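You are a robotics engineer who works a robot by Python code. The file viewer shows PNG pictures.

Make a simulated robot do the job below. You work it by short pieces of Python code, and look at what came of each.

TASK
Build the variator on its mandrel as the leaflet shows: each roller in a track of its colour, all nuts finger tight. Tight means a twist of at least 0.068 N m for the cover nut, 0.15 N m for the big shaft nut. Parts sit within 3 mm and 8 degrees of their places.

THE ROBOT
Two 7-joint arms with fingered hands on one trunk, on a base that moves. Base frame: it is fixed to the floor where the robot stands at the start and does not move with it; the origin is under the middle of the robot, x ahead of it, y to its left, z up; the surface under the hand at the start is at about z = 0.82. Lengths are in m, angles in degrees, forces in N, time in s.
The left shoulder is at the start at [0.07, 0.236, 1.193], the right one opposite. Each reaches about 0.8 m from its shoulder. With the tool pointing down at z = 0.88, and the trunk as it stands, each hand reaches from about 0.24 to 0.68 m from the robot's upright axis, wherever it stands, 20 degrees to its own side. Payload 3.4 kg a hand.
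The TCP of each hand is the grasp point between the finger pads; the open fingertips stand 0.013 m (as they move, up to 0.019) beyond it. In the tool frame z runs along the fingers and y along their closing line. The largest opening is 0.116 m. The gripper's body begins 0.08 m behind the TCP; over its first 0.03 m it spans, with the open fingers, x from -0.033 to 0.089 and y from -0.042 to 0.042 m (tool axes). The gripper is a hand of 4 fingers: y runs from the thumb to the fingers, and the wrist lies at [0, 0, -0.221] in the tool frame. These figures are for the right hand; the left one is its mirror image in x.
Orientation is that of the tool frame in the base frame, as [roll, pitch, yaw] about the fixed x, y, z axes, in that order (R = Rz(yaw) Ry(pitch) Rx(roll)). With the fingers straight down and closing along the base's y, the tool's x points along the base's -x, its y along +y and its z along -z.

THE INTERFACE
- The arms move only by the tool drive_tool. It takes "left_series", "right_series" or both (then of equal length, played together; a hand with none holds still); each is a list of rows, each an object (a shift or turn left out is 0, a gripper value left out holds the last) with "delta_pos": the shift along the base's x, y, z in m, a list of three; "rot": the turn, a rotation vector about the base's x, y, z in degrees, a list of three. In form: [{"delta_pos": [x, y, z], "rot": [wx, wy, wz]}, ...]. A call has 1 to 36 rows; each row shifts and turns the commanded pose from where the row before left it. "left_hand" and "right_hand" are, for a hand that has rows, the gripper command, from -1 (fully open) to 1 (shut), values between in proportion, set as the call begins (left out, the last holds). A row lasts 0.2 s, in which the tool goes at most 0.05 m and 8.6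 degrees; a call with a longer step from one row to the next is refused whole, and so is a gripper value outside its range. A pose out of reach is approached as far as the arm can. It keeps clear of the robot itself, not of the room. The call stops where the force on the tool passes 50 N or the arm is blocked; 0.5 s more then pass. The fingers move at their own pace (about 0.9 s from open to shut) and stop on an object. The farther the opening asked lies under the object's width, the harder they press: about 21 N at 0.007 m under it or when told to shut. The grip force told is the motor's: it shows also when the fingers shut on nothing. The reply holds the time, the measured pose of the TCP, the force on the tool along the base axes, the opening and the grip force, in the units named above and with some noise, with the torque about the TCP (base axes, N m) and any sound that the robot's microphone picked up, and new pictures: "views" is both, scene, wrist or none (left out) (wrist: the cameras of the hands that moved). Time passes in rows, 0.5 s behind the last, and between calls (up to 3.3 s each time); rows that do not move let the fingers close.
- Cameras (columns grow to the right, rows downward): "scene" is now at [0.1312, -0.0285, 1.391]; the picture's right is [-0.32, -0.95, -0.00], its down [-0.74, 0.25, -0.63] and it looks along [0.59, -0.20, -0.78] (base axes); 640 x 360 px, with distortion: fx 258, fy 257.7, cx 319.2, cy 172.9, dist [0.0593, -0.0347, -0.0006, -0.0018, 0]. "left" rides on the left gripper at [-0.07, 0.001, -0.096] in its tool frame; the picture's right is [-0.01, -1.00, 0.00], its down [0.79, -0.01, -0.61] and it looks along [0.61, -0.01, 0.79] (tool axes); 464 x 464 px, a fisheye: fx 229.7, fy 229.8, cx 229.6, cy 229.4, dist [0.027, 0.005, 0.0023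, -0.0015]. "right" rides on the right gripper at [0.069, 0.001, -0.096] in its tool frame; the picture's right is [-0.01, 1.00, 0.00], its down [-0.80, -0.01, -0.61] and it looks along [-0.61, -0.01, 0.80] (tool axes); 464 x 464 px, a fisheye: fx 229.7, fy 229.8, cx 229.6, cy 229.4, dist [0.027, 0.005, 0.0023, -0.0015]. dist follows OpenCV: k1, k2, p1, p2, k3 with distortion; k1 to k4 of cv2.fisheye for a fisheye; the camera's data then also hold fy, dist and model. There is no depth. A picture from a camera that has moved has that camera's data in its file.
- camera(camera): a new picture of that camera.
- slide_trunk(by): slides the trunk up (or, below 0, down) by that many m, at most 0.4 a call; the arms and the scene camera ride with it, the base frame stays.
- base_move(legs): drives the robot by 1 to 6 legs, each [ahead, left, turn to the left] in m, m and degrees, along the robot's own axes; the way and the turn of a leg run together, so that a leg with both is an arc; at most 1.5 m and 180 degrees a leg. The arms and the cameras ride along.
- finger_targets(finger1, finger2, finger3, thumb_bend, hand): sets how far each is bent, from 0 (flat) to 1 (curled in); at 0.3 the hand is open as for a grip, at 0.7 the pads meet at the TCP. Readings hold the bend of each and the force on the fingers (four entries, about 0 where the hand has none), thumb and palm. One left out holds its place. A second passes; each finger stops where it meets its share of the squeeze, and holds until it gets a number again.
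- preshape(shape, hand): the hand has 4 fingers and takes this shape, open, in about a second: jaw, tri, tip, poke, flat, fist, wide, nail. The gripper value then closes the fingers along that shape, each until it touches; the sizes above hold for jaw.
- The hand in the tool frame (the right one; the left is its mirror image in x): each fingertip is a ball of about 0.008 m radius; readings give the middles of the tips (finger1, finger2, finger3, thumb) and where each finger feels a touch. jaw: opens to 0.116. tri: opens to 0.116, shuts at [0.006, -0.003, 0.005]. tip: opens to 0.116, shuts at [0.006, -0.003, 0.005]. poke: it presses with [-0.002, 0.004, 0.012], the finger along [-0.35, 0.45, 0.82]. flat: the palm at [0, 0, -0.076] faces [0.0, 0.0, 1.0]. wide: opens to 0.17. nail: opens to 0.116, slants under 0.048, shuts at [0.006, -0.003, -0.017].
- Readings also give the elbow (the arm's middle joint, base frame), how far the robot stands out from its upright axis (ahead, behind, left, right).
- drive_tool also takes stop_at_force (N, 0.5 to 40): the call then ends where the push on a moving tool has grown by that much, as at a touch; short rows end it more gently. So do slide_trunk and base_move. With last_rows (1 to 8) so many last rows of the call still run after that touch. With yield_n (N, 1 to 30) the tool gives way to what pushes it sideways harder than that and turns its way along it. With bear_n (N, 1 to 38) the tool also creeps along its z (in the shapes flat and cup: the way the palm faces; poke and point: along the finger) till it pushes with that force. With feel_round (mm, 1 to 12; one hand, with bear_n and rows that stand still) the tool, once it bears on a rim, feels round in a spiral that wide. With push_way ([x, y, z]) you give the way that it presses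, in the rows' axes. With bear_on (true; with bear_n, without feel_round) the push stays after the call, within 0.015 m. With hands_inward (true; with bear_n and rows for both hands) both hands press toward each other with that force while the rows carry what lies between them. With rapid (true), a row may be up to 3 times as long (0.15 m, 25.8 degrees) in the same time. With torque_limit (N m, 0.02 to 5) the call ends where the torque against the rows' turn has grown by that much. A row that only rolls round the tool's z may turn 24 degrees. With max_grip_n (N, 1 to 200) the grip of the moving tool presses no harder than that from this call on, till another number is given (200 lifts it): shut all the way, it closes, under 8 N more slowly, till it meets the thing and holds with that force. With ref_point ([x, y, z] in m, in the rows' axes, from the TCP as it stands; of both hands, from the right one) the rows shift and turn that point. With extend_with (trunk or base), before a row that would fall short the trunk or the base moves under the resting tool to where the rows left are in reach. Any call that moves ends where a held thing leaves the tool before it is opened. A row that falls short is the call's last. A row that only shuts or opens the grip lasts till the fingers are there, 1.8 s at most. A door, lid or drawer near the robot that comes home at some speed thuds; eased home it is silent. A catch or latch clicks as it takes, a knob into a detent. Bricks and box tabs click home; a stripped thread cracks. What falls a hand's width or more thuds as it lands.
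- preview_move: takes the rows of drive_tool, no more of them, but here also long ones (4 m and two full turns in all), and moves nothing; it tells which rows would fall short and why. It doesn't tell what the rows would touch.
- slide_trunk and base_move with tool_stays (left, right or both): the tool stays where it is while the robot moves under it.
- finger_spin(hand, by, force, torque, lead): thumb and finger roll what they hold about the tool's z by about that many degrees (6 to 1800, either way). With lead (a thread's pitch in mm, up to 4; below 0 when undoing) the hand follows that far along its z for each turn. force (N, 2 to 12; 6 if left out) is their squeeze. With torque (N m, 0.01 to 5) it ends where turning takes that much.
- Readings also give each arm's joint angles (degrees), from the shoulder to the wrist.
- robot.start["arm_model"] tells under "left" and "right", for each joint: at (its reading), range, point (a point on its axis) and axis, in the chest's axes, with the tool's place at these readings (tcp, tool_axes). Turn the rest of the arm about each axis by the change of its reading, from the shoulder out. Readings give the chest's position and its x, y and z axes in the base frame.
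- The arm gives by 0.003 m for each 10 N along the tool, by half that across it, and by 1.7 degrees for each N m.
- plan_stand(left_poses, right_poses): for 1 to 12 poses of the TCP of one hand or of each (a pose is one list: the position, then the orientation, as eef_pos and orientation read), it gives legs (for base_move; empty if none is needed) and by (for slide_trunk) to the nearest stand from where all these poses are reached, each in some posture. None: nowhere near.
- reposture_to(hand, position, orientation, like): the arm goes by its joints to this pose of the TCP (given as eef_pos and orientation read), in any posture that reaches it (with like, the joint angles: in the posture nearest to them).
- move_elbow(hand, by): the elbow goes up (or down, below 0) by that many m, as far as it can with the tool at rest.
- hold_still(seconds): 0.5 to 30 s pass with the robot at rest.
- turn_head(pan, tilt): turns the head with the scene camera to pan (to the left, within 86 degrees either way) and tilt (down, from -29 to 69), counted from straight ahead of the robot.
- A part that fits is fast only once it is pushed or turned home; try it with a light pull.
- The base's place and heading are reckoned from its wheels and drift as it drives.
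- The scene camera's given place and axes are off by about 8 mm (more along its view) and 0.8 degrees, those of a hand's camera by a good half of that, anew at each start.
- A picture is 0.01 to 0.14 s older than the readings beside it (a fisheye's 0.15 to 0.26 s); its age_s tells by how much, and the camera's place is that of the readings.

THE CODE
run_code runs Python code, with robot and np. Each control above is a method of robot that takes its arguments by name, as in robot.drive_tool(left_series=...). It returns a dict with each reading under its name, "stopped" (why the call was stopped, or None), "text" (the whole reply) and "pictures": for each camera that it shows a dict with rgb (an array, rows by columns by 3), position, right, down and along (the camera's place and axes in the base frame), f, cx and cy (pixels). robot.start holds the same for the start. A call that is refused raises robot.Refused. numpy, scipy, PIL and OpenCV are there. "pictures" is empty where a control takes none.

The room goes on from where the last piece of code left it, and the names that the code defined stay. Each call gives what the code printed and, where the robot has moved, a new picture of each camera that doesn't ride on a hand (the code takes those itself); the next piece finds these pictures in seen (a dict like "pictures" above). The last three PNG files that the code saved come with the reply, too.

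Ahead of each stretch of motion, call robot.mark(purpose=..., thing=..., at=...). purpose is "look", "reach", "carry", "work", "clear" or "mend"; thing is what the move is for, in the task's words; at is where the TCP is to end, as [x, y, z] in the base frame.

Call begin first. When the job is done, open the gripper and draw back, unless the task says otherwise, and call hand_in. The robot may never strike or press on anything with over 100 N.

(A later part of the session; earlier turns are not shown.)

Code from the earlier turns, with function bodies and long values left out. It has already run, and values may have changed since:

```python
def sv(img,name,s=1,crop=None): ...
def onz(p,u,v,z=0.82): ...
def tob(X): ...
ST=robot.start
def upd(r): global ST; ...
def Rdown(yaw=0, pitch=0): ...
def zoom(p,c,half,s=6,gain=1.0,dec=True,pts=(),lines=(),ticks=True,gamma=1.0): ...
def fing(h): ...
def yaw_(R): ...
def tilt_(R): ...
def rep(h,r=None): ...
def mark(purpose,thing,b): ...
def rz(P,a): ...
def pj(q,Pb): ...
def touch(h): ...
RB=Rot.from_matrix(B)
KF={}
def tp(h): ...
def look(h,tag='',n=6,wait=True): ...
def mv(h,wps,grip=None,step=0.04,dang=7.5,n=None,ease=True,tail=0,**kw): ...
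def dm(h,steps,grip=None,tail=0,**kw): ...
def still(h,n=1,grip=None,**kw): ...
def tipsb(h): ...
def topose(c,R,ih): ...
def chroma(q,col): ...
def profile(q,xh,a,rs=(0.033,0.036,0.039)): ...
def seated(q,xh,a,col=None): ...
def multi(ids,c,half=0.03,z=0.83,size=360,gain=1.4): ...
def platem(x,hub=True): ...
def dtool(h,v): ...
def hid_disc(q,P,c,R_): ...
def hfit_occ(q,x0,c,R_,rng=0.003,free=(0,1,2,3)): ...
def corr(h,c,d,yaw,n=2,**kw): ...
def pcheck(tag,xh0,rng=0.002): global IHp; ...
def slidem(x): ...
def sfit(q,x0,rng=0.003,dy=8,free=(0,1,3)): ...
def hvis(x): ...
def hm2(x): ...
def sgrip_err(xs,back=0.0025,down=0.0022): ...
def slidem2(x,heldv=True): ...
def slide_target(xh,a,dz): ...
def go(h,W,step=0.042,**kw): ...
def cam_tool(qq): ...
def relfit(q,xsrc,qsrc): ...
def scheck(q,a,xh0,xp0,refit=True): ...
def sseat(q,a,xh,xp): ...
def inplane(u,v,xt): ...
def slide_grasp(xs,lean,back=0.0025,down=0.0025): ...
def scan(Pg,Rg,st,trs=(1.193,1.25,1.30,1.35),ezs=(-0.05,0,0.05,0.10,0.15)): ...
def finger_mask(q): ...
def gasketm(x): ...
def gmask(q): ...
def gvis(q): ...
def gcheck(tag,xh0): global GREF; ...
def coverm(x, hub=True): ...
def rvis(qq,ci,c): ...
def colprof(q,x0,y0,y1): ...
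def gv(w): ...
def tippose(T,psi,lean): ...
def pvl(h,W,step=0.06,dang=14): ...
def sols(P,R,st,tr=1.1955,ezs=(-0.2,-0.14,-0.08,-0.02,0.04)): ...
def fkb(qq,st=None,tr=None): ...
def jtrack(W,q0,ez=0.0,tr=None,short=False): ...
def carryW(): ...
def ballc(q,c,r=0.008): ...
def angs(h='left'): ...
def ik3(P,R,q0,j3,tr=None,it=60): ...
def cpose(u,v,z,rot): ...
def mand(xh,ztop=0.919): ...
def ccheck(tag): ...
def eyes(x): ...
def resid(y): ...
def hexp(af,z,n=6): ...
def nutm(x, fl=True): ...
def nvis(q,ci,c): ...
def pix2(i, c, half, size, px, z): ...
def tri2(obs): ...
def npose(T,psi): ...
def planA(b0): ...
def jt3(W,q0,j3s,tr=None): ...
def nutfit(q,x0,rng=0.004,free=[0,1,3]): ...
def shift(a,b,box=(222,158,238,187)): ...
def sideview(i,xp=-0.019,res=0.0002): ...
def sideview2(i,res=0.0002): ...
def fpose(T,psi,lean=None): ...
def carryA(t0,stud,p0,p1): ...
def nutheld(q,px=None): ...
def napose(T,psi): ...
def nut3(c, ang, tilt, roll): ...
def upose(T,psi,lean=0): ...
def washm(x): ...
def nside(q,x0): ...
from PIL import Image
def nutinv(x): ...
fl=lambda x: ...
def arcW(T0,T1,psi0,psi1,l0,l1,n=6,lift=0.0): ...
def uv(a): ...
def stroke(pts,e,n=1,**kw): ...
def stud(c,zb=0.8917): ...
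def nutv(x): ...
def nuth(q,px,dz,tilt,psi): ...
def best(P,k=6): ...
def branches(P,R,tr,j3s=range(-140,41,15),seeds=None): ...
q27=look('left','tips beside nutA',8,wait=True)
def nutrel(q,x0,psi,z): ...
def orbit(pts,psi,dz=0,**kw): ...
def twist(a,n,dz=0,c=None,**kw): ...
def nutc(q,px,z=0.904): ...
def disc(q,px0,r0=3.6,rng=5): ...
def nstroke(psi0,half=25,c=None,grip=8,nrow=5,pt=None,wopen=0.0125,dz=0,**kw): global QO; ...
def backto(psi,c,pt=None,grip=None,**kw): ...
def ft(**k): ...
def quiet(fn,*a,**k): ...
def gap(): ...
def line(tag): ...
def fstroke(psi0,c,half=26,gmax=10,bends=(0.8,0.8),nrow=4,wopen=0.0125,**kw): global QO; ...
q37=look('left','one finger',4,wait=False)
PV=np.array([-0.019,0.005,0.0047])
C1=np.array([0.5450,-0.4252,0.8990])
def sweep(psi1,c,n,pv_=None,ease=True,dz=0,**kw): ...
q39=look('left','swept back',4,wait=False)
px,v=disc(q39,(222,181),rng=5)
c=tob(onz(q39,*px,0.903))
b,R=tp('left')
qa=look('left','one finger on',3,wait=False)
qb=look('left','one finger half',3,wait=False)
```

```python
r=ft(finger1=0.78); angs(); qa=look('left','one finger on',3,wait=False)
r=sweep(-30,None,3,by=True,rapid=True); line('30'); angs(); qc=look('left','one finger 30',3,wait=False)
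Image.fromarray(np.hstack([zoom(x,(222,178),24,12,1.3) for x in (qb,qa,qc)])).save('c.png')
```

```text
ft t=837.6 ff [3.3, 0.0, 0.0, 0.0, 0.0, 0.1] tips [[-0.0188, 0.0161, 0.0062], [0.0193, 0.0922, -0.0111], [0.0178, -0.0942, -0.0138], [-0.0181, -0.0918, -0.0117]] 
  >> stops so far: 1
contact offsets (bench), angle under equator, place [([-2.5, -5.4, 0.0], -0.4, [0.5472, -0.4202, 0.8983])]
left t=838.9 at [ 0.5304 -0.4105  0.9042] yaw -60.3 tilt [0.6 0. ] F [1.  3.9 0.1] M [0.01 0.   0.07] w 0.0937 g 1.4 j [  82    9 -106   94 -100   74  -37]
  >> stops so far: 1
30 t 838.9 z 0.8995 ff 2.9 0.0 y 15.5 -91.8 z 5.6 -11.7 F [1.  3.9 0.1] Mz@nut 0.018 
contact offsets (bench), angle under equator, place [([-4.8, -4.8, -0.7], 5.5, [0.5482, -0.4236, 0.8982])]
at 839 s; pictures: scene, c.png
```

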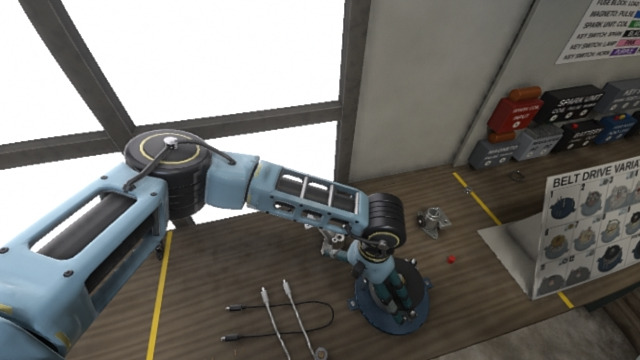

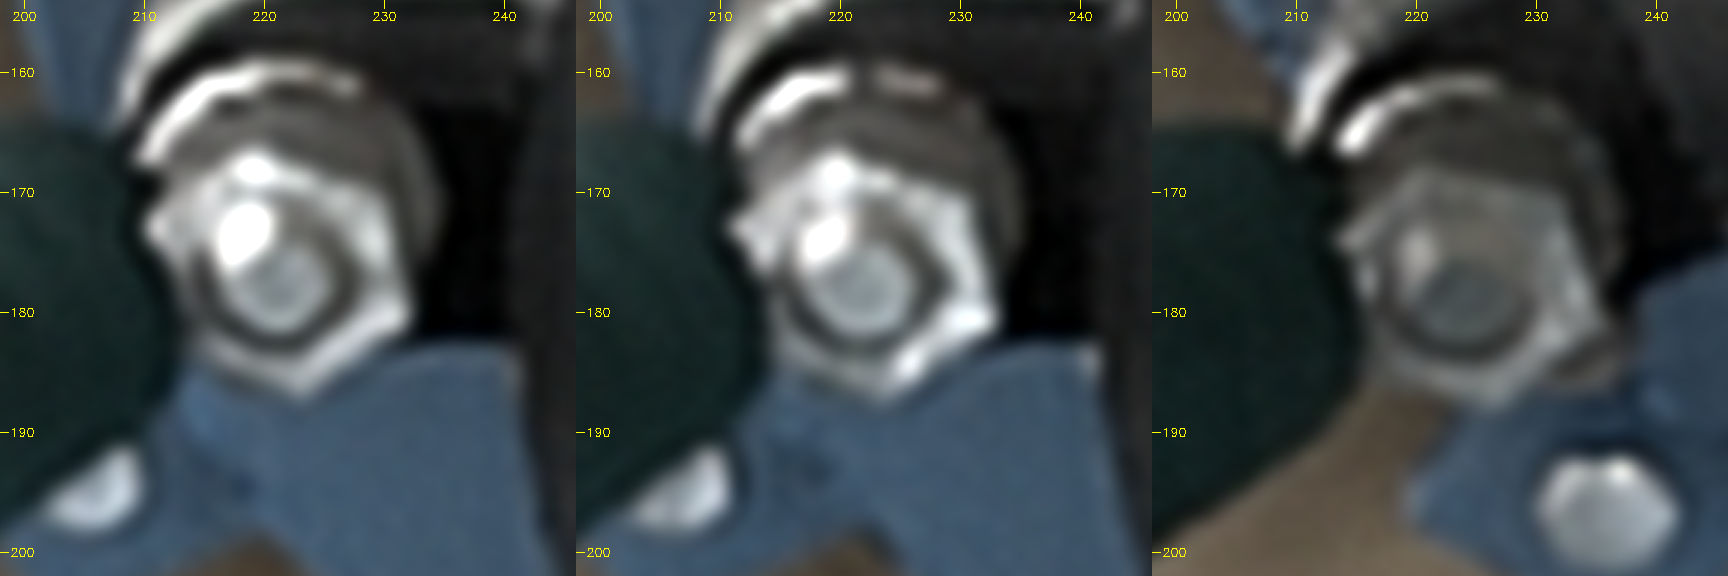

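```python
def onesweep(c,psi_a,psi_b,finger='finger1',op=0.60,cl=0.78,pv_=None,nb=11,nf=15):
    r=quiet(ft,**{finger:op})
    r=quiet(sweep,psi_a-psi_b,c,nb,pv_,by=True,rapid=True)
    if r['stopped']: line('back'); return r
    r=quiet(ft,**{finger:cl}); line('  shut')
    r=quiet(sweep,psi_b-psi_a,None,nf,pv_,by=True,rapid=True); line('  turn'); return r
r=quiet(sweep,-135,None,6,rapid=True); line('turn'); QS=[look('left','sweep end',4,wait=False)]
for k in range(2):
    C1[2]-=0.0003
    r=onesweep(C1,75,-135); QS.append(look('left','sweep end',4,wait=False))
    if r['stopped'] or ST['left_finger forces'][0]<1.5: break
Image.fromarray(np.hstack([zoom(x,(222,179),22,13,1.3) for x in QS])).save('c.png')
```

```text
turn t 840.7 z 0.8998 ff 2.5 0.0 y 14.7 -91.8 z 4.5 -11.7 F [ 2.9 -1.1 -0.5] Mz@nut -0.014 
  shut t 845.5 z 0.8986 ff 2.6 0.0 y 14.1 -91.8 z 3.3 -11.7 F [-2.4  1.7 -0.8] Mz@nut 0.018 
  turn t 849.1 z 0.8986 ff 3.3 0.0 y 14.1 -91.8 z 3.3 -11.7 F [ 2.8 -2.6 -0.3] Mz@nut 0.017 
  shut t 854.7 z 0.8983 ff 3.0 0.0 y 13.1 -91.8 z 1.9 -11.7 F [-2.8  0.7  0.6] Mz@nut -0.014 
  turn t 858.3 z 0.8983 ff 4.4 0.1 y 15.1 -91.8 z 3.0 -11.7 F [ 5.5 -1.9 -1. ] Mz@nut 0.031
at 858 s; pictures: scene, c.png
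```

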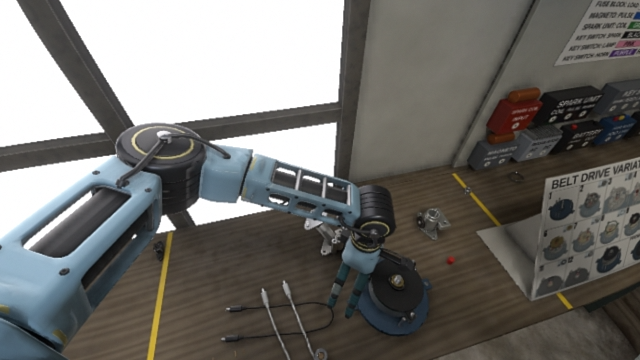

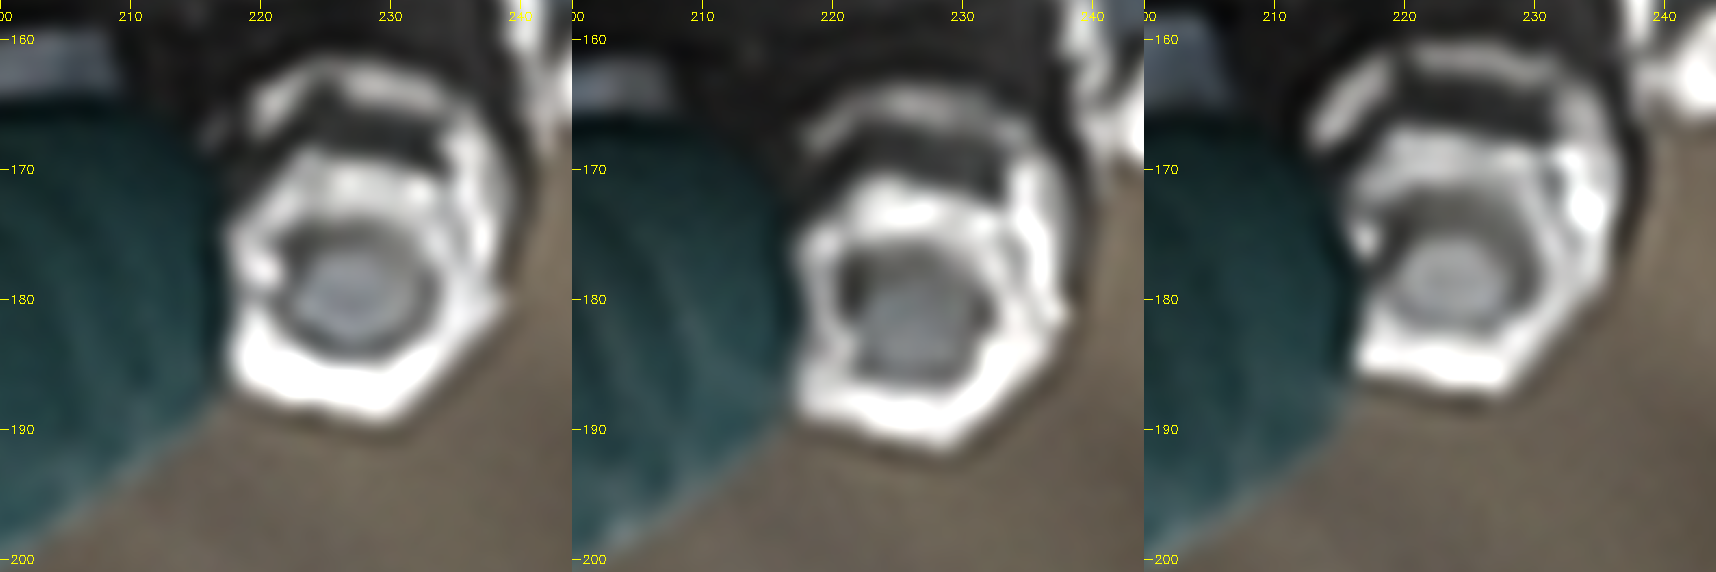

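```python
def onesweep(c,psi_a,psi_b,finger='finger1',op=0.60,cl=0.76,pv_=None,nb=10,nf=13,gmax=15):
    r=quiet(ft,**{finger:op})
    r=quiet(sweep,psi_a-psi_b,c,nb,pv_,by=True,rapid=True,max_grip_n=gmax)
    if r['stopped']: line('back'); return r
    r=quiet(ft,**{finger:cl}); line('  shut')
    r=quiet(sweep,psi_b-psi_a,None,nf,pv_,by=True,rapid=True); line('  turn'); return r
QS=[QS[-1]]
for k in range(3):
    C1[2]-=0.0002
    r=onesweep(C1,75,-135); QS.append(look('left','sweep end',4,wait=False))
    if r['stopped'] or ST['left_finger forces'][0]<1.5: break
print(C1)
Image.fromarray(np.hstack([zoom(x,(224,178),20,12,1.3) for x in QS])).save('c.png')
```

```text
shut t 863.6 z 0.8982 ff 4.0 0.0 y 12.1 -91.8 z 2.1 -11.7 F [-4.1  1.7  0.3] Mz@nut 0.007 
  turn t 866.9 z 0.8982 ff 5.8 0.0 y 9.0 -91.8 z 0.0 -11.7 F [ 2.7 -0.7  3.7] Mz@nut 0.044 
  shut t 872.0 z 0.8978 ff 3.6 0.0 y 12.6 -91.8 z 2.0 -11.7 F [-2.9  1.  -1.3] Mz@nut 0.021 
  turn t 875.2 z 0.8978 ff 4.4 0.0 y 8.5 -91.8 z -0.4 -11.7 F [ 2.2 -0.9  1.8] Mz@nut -0.001 
  shut t 880.4 z 0.8977 ff 6.9 0.0 y 7.4 -91.8 z 0.1 -11.7 F [-3.1  1.5  3.3] Mz@nut 0.026 
  turn t 883.7 z 0.8977 ff 6.8 0.1 y 9.0 -91.8 z -0.6 -11.7 F [ 3.2 -0.9  4.6] Mz@nut -0.016 
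[ 0.545  -0.4252  0.8978]
at 884 s; pictures: scene, c.png
```

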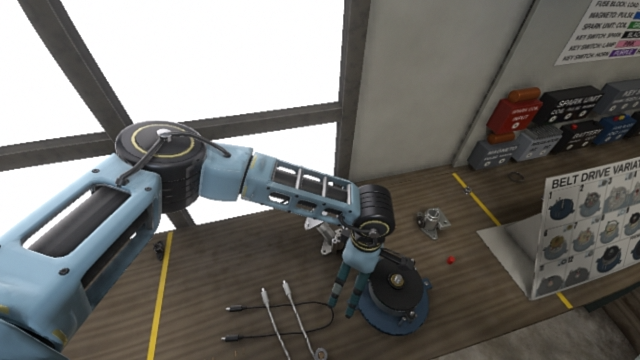

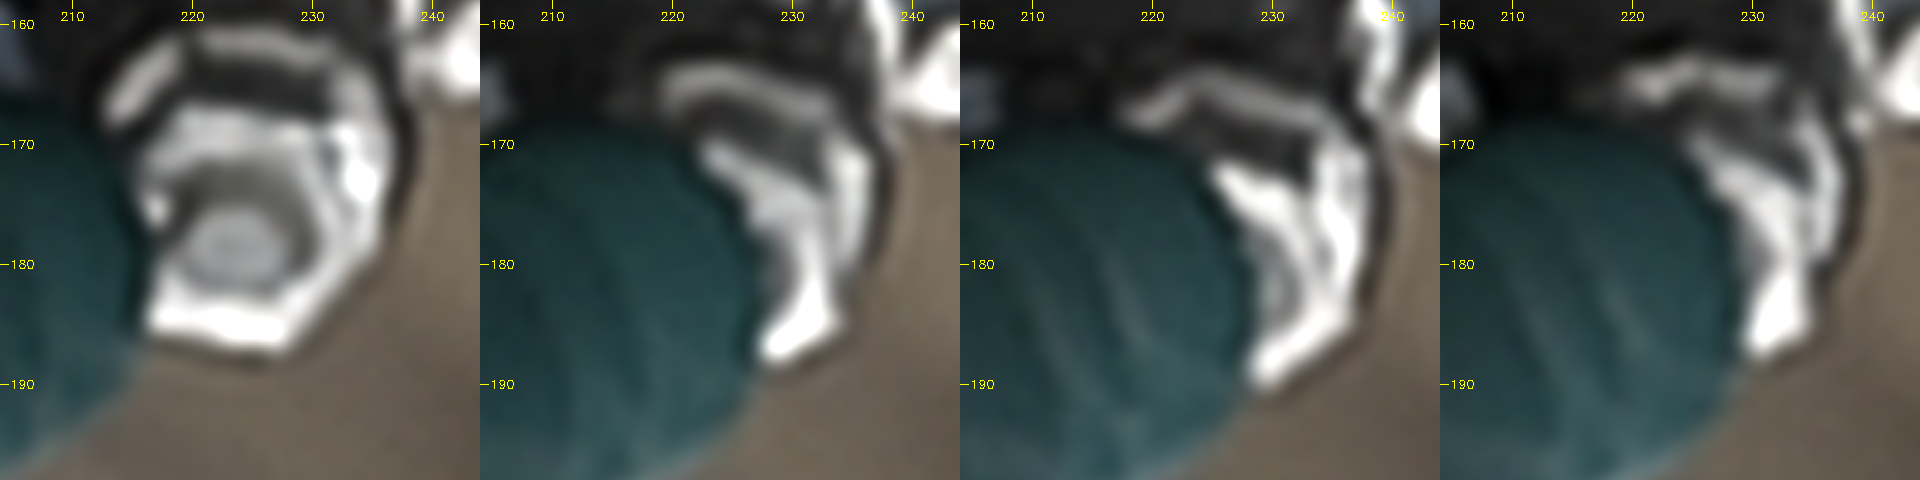

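```python
r=ft(finger1=0.57); q40=look('left','finger back',8,wait=False); fing('left'); rep('left')
Image.fromarray(np.hstack([zoom(x,p,18,18,1.1) for x,p in ((q27,(231,176)),(q37,(231,178)),(q40,(223,178)))])).save('c.png')
s5=look('scene','nutA',8,wait=False); Image.fromarray(zoom(s5,pj(s5,C1)[0],25,16,1.8)).save('b.png')
```

```text
ft t=885.1 ff [0.0, 0.1, 0.0, 0.0, 0.0, 0.0] tips [[-0.0192, 0.0262, 0.0016], [0.0193, 0.0922, -0.0111], [0.0178, -0.0942, -0.0138], [-0.0181, -0.0918, -0.0117]] 
  >> stops so far: 1
left fingers w 0.1039 bend [0.58, 0.0, 0.0, 0.0] tips [[-0.0192, 0.0262, 0.0016], [0.0193, 0.0922, -0.0111], [0.0178, -0.0942, -0.0138], [-0.0181, -0.0918, -0.0117]] ff [0.0, 0.1, 0.0, 0.0, 0.0, 0.0]
left t=885.1 at [ 0.5549 -0.4074  0.903 ] yaw -134.6 tilt [-0.  -0.7] F [ 0.2 -0.1 -0.1] M [-0.01  0.02  0.03] w 0.1039 g 0.0 j [  84   10 -110   92  -97   69 -116]
at 885 s; pictures: scene, c.png, b.png
```

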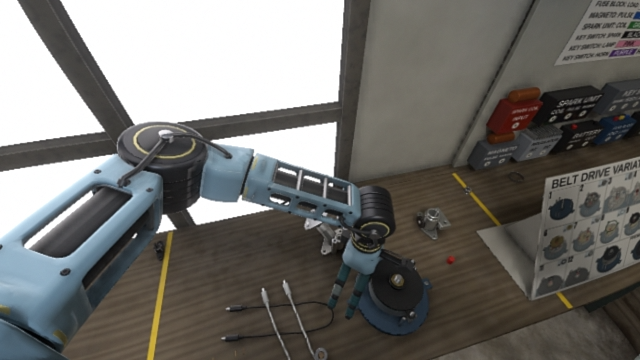

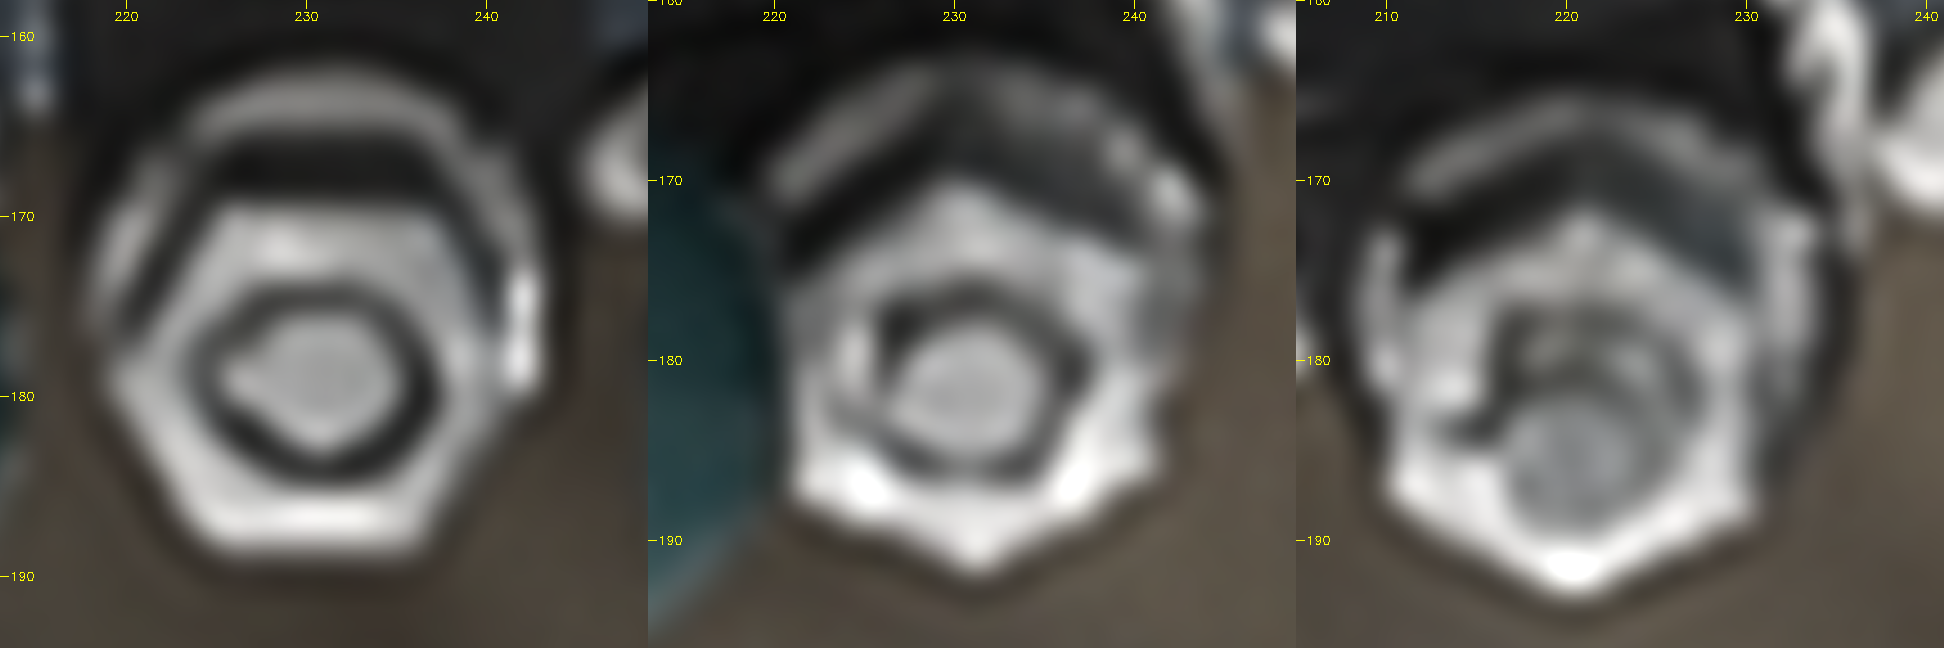

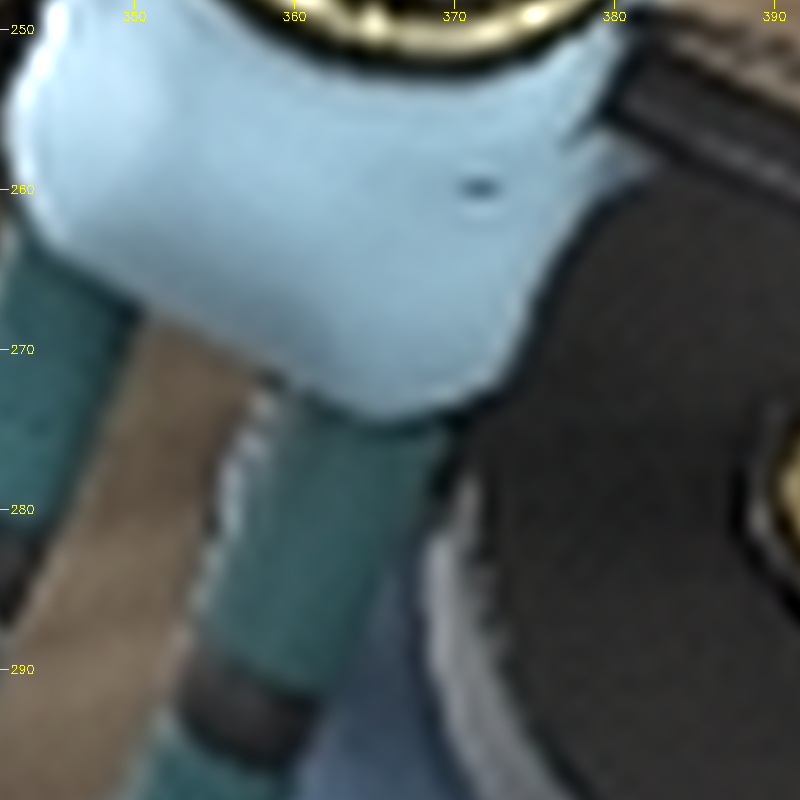

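```python
c=tob(onz(q40,220.2,185.6,0.9025)); print(c)
CA=np.r_[(c[:2]+C1[:2])/2,0.8965]
r=dm('left',[([0,0,0],0,2)],grip=gv(0.0145),max_grip_n=200); fing('left')
r=mv('left',[npose(CA,-122)],step=0.004,dang=6,stop_at_force=5); fing('left'); KF.clear()
q41=look('left','seat open',6,wait=False); rep('left')
Image.fromarray(zoom(q41,(231,181),26,15,1.2)).save('c.png')
```

```text
[ 0.547  -0.4236  0.9025]
left t=887.4 at [ 0.5549 -0.4074  0.903 ] yaw -134.6 tilt [-0.  -0.7] F [ 2.4 -0.8  2.1] M [-0.05  0.02  0.04] w 0.0137 g 0.1 j [  84   10 -110   92  -97   69 -116]
  >> stops so far: 1
left tip w 0.0137 bend [0.65, 0.66, 0.65, 0.65] tips [[-0.0185, 0.0158, 0.0048], [0.0196, 0.0155, 0.0045], [0.0192, -0.015, 0.005], [-0.0192, -0.0152, 0.0051]] ff [0.1, 0.0, 0.0, 0.0, 0.0, 0.0]
left t=888.8 at [ 0.5561 -0.4083  0.902 ] yaw -122.0 tilt [ 0. -0.] F [ 0.8 -0.1 -0.2] M [-0.02  0.01  0.01] w 0.0135 g 0.1 j [  84   10 -109   90  -97   70 -104]
  >> stops so far: 1
left tip w 0.0135 bend [0.65, 0.65, 0.65, 0.65] tips [[-0.0183, 0.0141, 0.0044], [0.0196, 0.0155, 0.0045], [0.0192, -0.015, 0.005], [-0.0192, -0.0152, 0.0051]] ff [0.1, 0.0, 0.1, 0.0, 0.0, 0.0]
left t=888.8 at [ 0.5554 -0.408   0.8993] yaw -122.4 tilt [0.  0.4] F [ 0.8 -0.1 -0.2] M [-0.02  0.01  0.01] w 0.0135 g 0.1 j [  84   10 -109   90  -97   70 -104]
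at 889 s; pictures: scene, c.png
```

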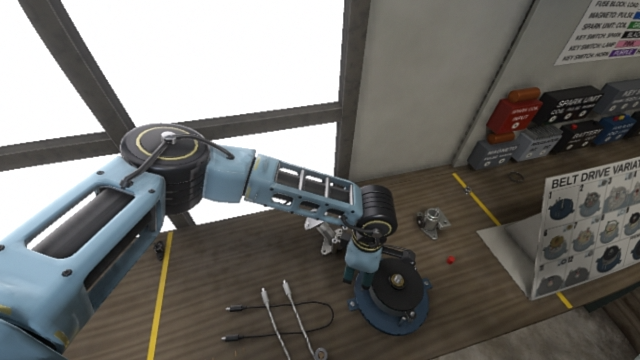

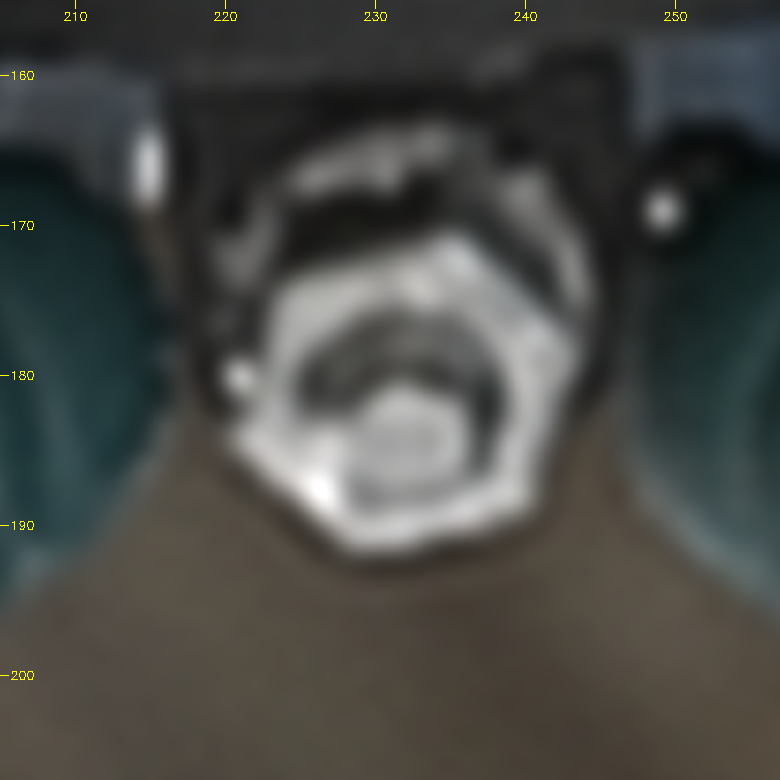

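```python
r=quiet(still,'left',4,grip=1.0,max_grip_n=9); line('shut'); qa=look('left','seat shut',4,wait=False)
r=quiet(twist,-12,3); line('12'); qb=look('left','seat 12',4,wait=False)
r=quiet(twist,-12,3); line('24'); qc=look('left','seat 24',4,wait=False)
Image.fromarray(np.hstack([zoom(x,(231,180),20,12,1.3) for x in (q41,qa,qb,qc)])).save('c.png')
```

```text
shut t 890.5 z 0.8946 ff 0.0 0.1 y 3.6 -5.1 z 2.0 4.6 F [-0.7  4.7 43. ] Mz@nut 0.049 
12 t 891.7 z 0.8946 ff 1.6 0.2 y 4.5 -6.0 z 2.8 4.3 F [-1.   0.8 11. ] Mz@nut -0.006 
24 t 893.1 z 0.9017 ff 0.0 0.0 y 2.6 -6.0 z 2.8 4.3 F [-0.9 -1.4  4.8] Mz@nut -0.002
at 893 s; pictures: scene, c.png
```

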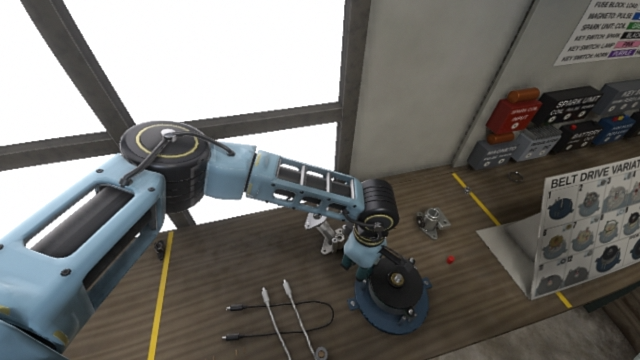

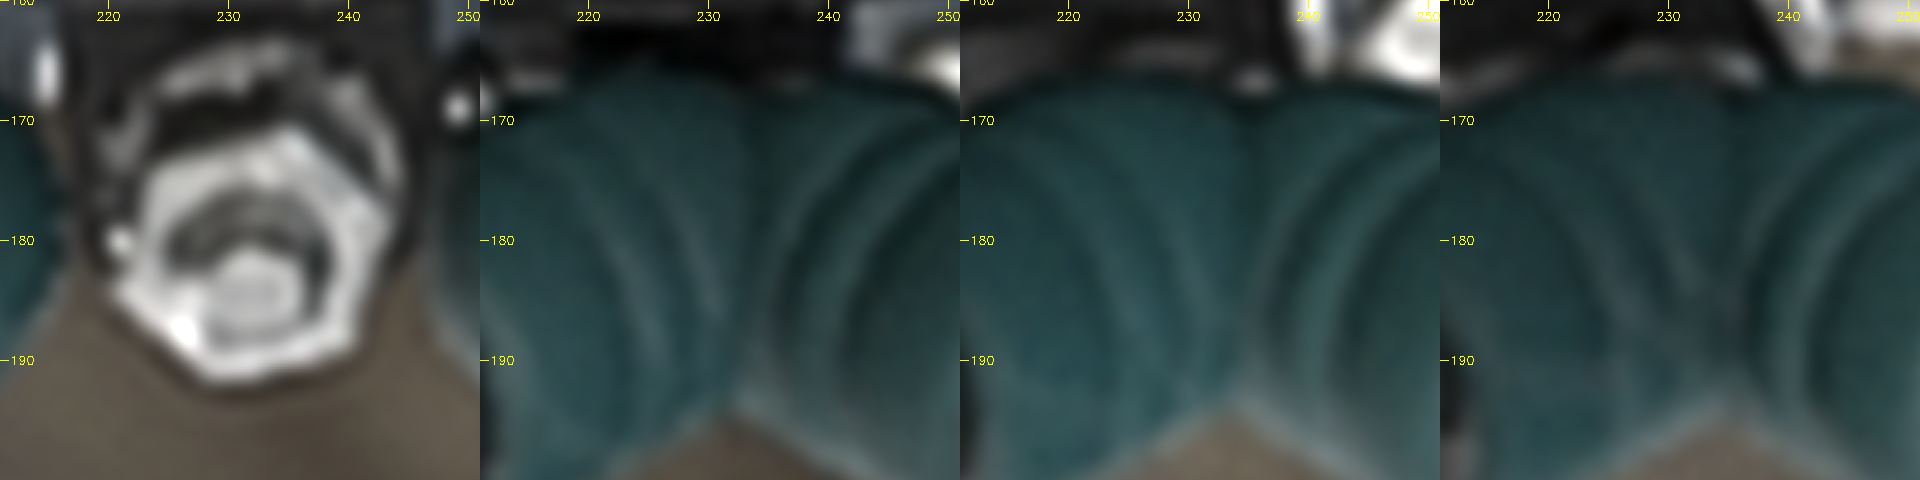

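```python
for x in (q41,qa,qb,qc):
    s_=x['st']; print(x['tag'],s_['t'],s_['left_eef_pos'],s_['left_contact_force'],s_.get('left_mean force'),s_['left_finger forces'],s_['left_gripper_force'],s_['left_bend'],s_['left_fingertips'],s_.get('left_touch'),s_['chest position'],s_['stopped'])
    print([l for l in s_['text'].split('\n') if not l.startswith(('left','right','t:','trunk','robot','stands','chest','head'))])
sv(np.hstack([qa['rgb'],qc['rgb']]),'a.png',2)
```

```text
seat open 888.8 [0.4383, -0.5227, 0.8988] [0.7, -0.3, -0.2] None [0.1, 0.0, 0.1, 0.0, 0.0, 0.0] 0.1 [0.65, 0.65, 0.65, 0.65] [[-0.0183, 0.0141, 0.0044], [0.0196, 0.0155, 0.0045], [0.0192, -0.015, 0.005], [-0.0192, -0.0152, 0.0051]] None [0.1329, -0.2584, 1.2691] None
['stops so far: 1']
seat shut 890.5 [0.4359, -0.525, 0.9046] [0.5, 4.7, 43.0] [0.85, 1.78, 10.61] [0.0, 0.0, 0.0, 0.0, 0.1, 0.0] 8.7 [0.73, 0.72, 0.72, 0.72] [[-0.0188, 0.0036, 0.002], [0.019, 0.0054, 0.0044], [0.0194, -0.0044, 0.0029], [-0.0178, -0.0051, 0.0046]] None [0.1313, -0.2574, 1.2693] None
['stops so far: 1']
seat 12 891.7 [0.439, -0.5263, 0.9058] [-0.8, 1.0, 11.0] None [1.6, 0.1, 0.1, 0.1, 0.2, 0.0] 9.2 [0.72, 0.71, 0.73, 0.72] [[-0.0184, 0.0045, 0.0028], [0.0186, 0.0063, 0.0052], [0.0191, -0.002, 0.0011], [-0.0183, -0.006, 0.0043]] [[-0.0153, 0.0039, 0.0109], None, None, None] [0.1318, -0.2564, 1.2694] None
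['stops so far: 1']
seat 24 893.1 [0.4406, -0.5307, 0.9074] [-1.2, -1.1, 4.8] None [0.0, 0.1, 0.1, 0.0, 0.0, 0.0] 6.8 [0.73, 0.7, 0.74, 0.72] [[-0.0194, 0.0026, 0.0028], [0.0192, 0.0085, 0.0048], [0.0191, 0.0, 0.0002], [-0.0183, -0.006, 0.0043]] None [0.1321, -0.2588, 1.268] None
['stops so far: 1']
at 893 s; pictures: a.png
```

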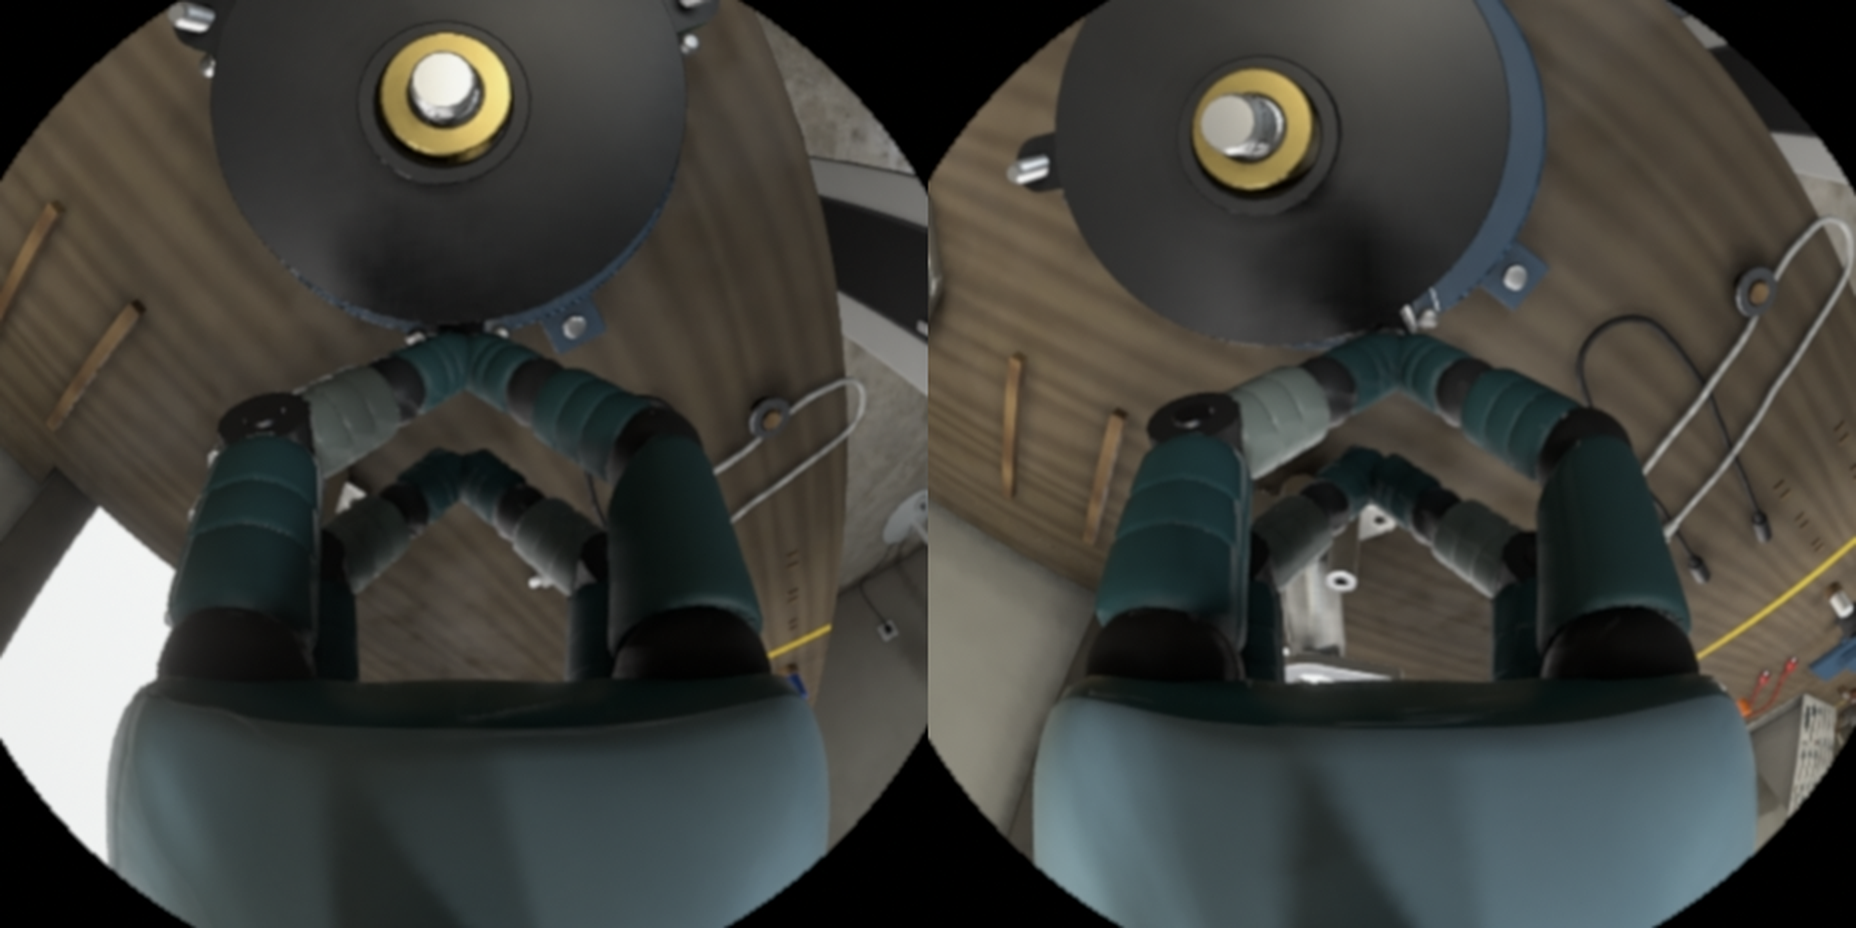

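```python
mark('mend','cover nut',npose(CA,-120)[0])
r=dm('left',[([0,0,0],0,2)],grip=gv(0.015),max_grip_n=200); KF.clear()
q42=look('left','after sink',8,wait=True); rep('left'); fing('left')
Image.fromarray(np.hstack([zoom(x,(231,180),26,14,1.2) for x in (q41,q42)])).save('c.png')
```

```text
left t=894.9 at [ 0.5596 -0.4138  0.9068] yaw -146.3 tilt [-0.2 -0.2] F [-0.8 -0.4  0.2] M [-0.01  0.05 -0.01] w 0.0153 g 0.0 j [  85    9 -109   89  -95   70 -129]
  >> stops so far: 1
left t=895.4 at [ 0.5616 -0.4143  0.9057] yaw -146.4 tilt [ 0.  -0.2] F [0.1 0.1 0.9] M [ 0.01 -0.01 -0.02] w 0.0152 g 0.0 j [  85    9 -109   89  -95   70 -129]
left tip w 0.0152 bend [0.65, 0.65, 0.65, 0.64] tips [[-0.0188, 0.0157, 0.0053], [0.019, 0.0153, 0.0048], [0.0191, -0.0147, 0.005], [-0.0192, -0.0163, 0.0056]] ff [0.1, 0.0, 0.0, 0.1, 0.0, 0.0]
at 895 s; pictures: scene, c.png
```

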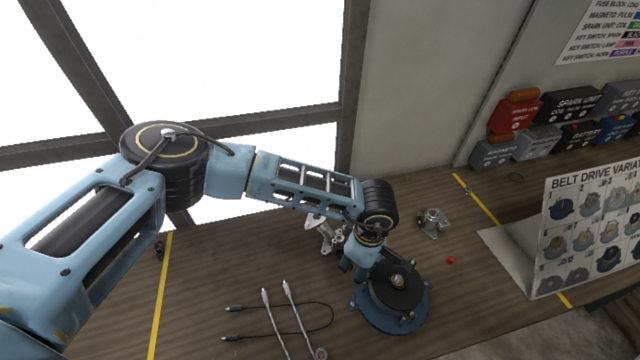

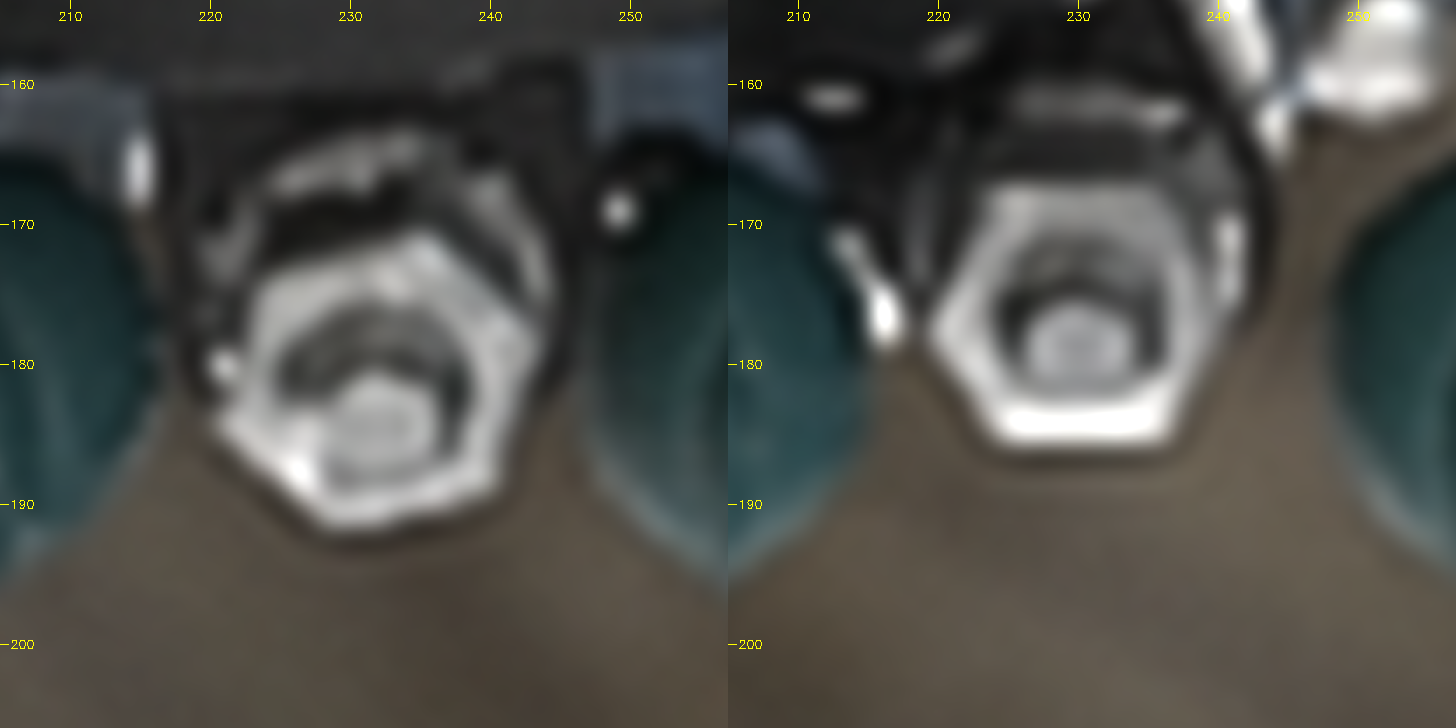

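```python
c=tob(onz(q42,230.0,178.8,0.9025)); print(c)
CA=np.r_[0.5452,-0.4248,0.9065]
r=mv('left',[npose(np.r_[CA[:2],0.914],-115)],step=0.005,dang=8)
r=upd(robot.preshape(shape='nail',hand='left')); fing('left')
NN=np.array([-0.019,0,-0.017])
def nnpose(T,psi): R=Rdown(psi); return topose(T,R,NN),R
r=mv('left',[npose(np.r_[CA[:2],0.914],-56.5)],step=0.02,dang=8,grip=gv(0.016),max_grip_n=200); fing('left'); KF.clear()
q43=look('left','nail over nutA',6,wait=True); rep('left'); fing('left')
sv(q43['rgb'],'a.png',2); Image.fromarray(zoom(q43,(231,225),70,6.5,1.6)).save('c.png')
```

```text
[ 0.5457 -0.426   0.9025]
left t=897.1 at [ 0.5532 -0.4076  0.9195] yaw -115.0 tilt [ 0. -0.] F [ 0.6  0.6 -0.2] M [0.   0.03 0.02] w 0.0152 g 0.0 j [  85   10 -108   93  -96   72  -96]
  >> stops so far: 1
left nail w 0.1158 bend [0.31, 0.31, 0.31, 0.29] tips [[-0.0197, 0.0637, 0.0053], [0.0187, 0.0652, 0.0044], [0.0191, -0.064, 0.0053], [-0.019, -0.0652, 0.0047]] ff [0.0, 0.1, 0.0, 0.0, 0.0, 0.1]
left t=900.5 at [ 0.5347 -0.409   0.9195] yaw -56.5 tilt [0. 0.] F [0.5 0.6 0.1] M [-0.01 -0.   -0.03] w 0.0160 g 0.1 j [  83   10 -106   95  -98   74  -35]
  >> stops so far: 1
left nail w 0.016 bend [0.7, 0.7, 0.71, 0.48] tips [[-0.0195, 0.0152, -0.0186], [0.0194, 0.0158, -0.017], [0.0193, -0.016, -0.0186], [-0.0185, -0.0161, -0.0171]] ff [0.0, 0.0, 0.1, 0.0, 0.0, 0.0]
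left t=901.0 at [ 0.5318 -0.4071  0.9163] yaw -56.6 tilt [-0.7  0.5] F [-0.6 -0.2  1.3] M [ 0.01 -0.02  0.  ] w 0.0159 g 0.0 j [  83   10 -106   95  -98   74  -35]
left nail w 0.0159 bend [0.7, 0.7, 0.7, 0.48] tips [[-0.0195, 0.0152, -0.0186], [0.0194, 0.0158, -0.017], [0.018, -0.0153, -0.0165], [-0.0185, -0.0161, -0.0171]] ff [0.0, 0.0, 0.1, 0.0, 0.0, 0.0]
at 901 s; pictures: scene, a.png, c.png
```

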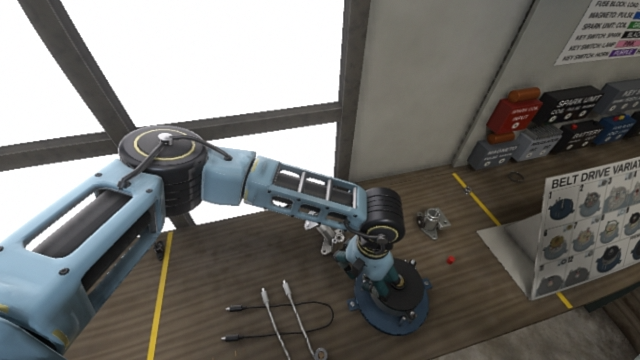

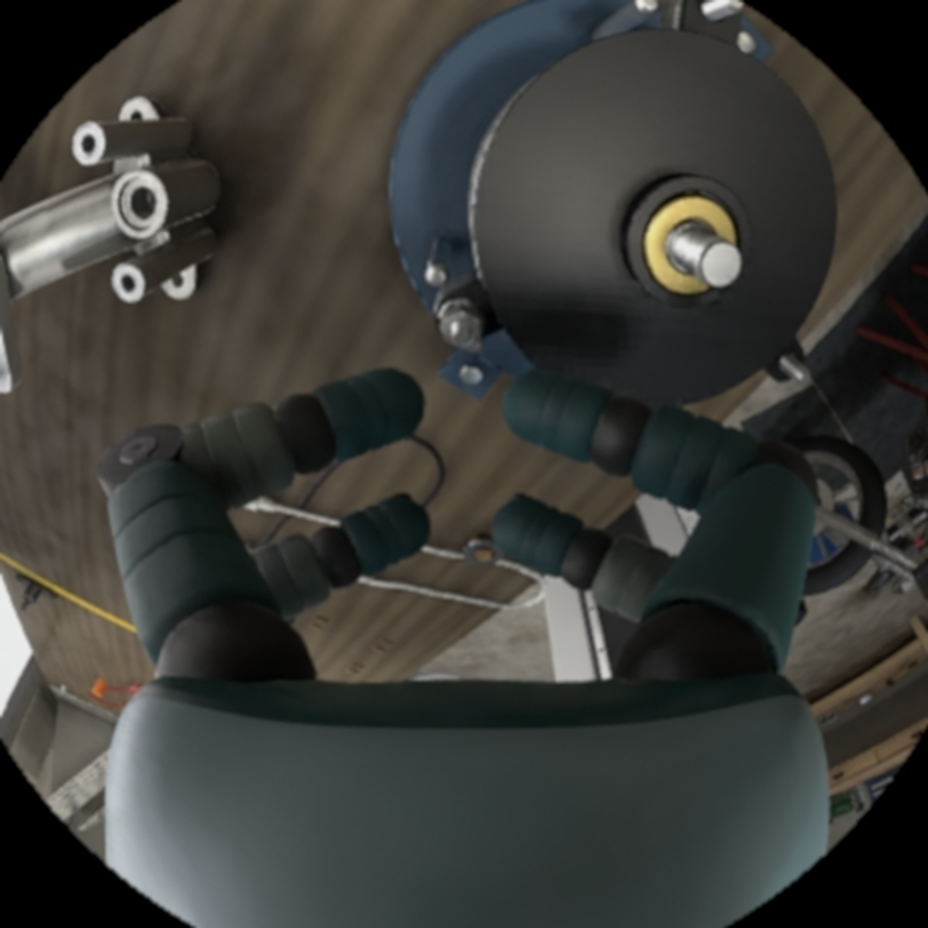

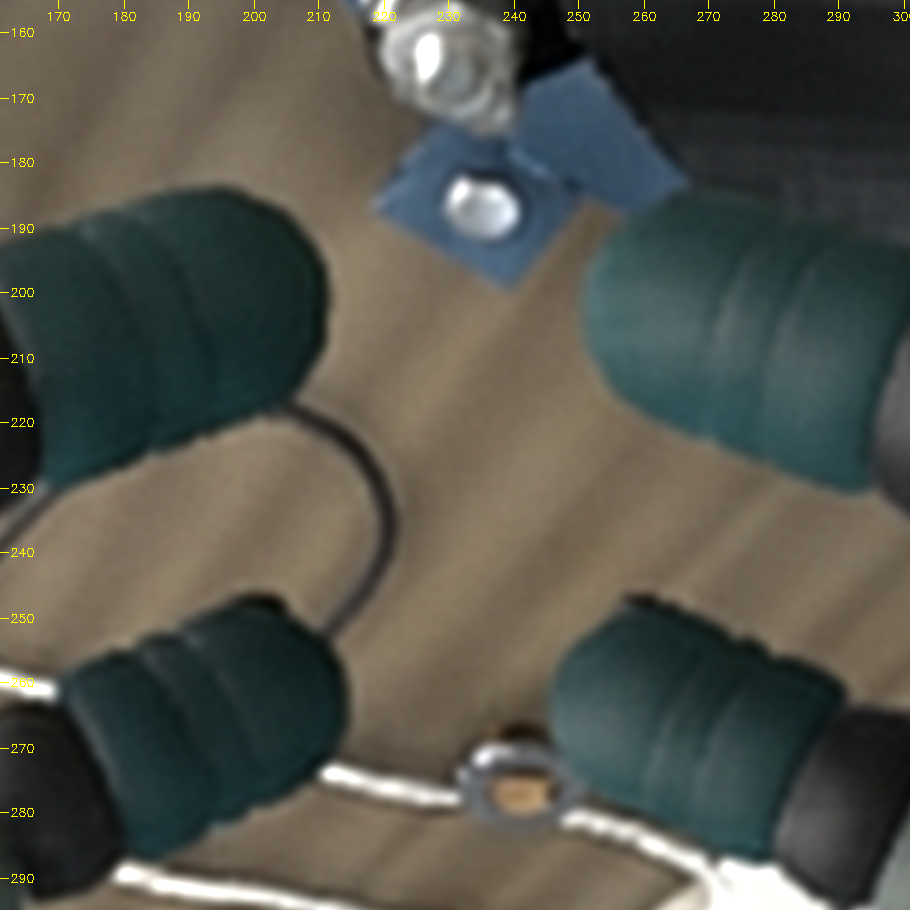

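```python
c=tob(onz(q43,230.0,165.5,0.9025)); print(c)
NN=np.array([-0.019,0,-0.0175])
mark('work','cover nut',nnpose(np.r_[c[:2],0.9065],-56.5)[0])
r=mv('left',[nnpose(np.r_[c[:2],0.9105],-56.5)],step=0.008,stop_at_force=4)
r=dm('left',[([0,0,-0.008],0,10)],stop_at_force=2); fing('left'); angs()
q44=look('left','nail down on cover',6,wait=True); rep('left'); print(tipsb('left')); angs(); touch('left')
Image.fromarray(zoom(q44,(231,200),40,11,1.6)).save('c.png')
```

```text
[ 0.545  -0.4254  0.9025]
left t=902.5 at [ 0.5345 -0.4096  0.893 ] yaw -56.5 tilt [0. 0.] F [0.7 0.9 0.8] M [-0.02  0.    0.01] w 0.0159 g 0.1 j [  80    9 -108   92 -101   71  -35]
  >> stops so far: 1
left t=904.9 at [ 0.5345 -0.4096  0.885 ] yaw -56.5 tilt [0. 0.] F [-1.2 -0.1  2.3] M [-0.05 -0.02  0.  ] w 0.0164 g 0.1 j [  80    9 -108   91 -102   71  -35]
  >> stops so far: 1
left nail w 0.0164 bend [0.7, 0.7, 0.7, 0.48] tips [[-0.0195, 0.0152, -0.0186], [0.0194, 0.0158, -0.017], [0.018, -0.0153, -0.0165], [-0.0186, -0.0156, -0.018]] ff [0.0, 0.0, 0.0, 0.0, 0.0, 0.0]
contact offsets (bench), angle under equator, place []
left t=905.4 at [ 0.5351 -0.4095  0.884 ] yaw -56.6 tilt [ 0.1 -0.1] F [-0.5 -0.2  2.9] M [-0.03 -0.03  0.01] w 0.0164 g 0.0 j [  80    9 -108   91 -102   71  -35]
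[[ 0.5585 -0.4174  0.9027]
 [ 0.5376 -0.3846  0.901 ]
 [ 0.5124 -0.4029  0.9005]
 [ 0.5323 -0.4336  0.9021]]
contact offsets (bench), angle under equator, place [([2.3, 1.8, -8.8], 71.7, [0.5346, -0.4319, 0.8933])]
touch [None, None, None, [-0.0184, -0.0127, -0.0092]] meanF [-1.09 -0.15  3.52]
at 906 s; pictures: scene, c.png
```

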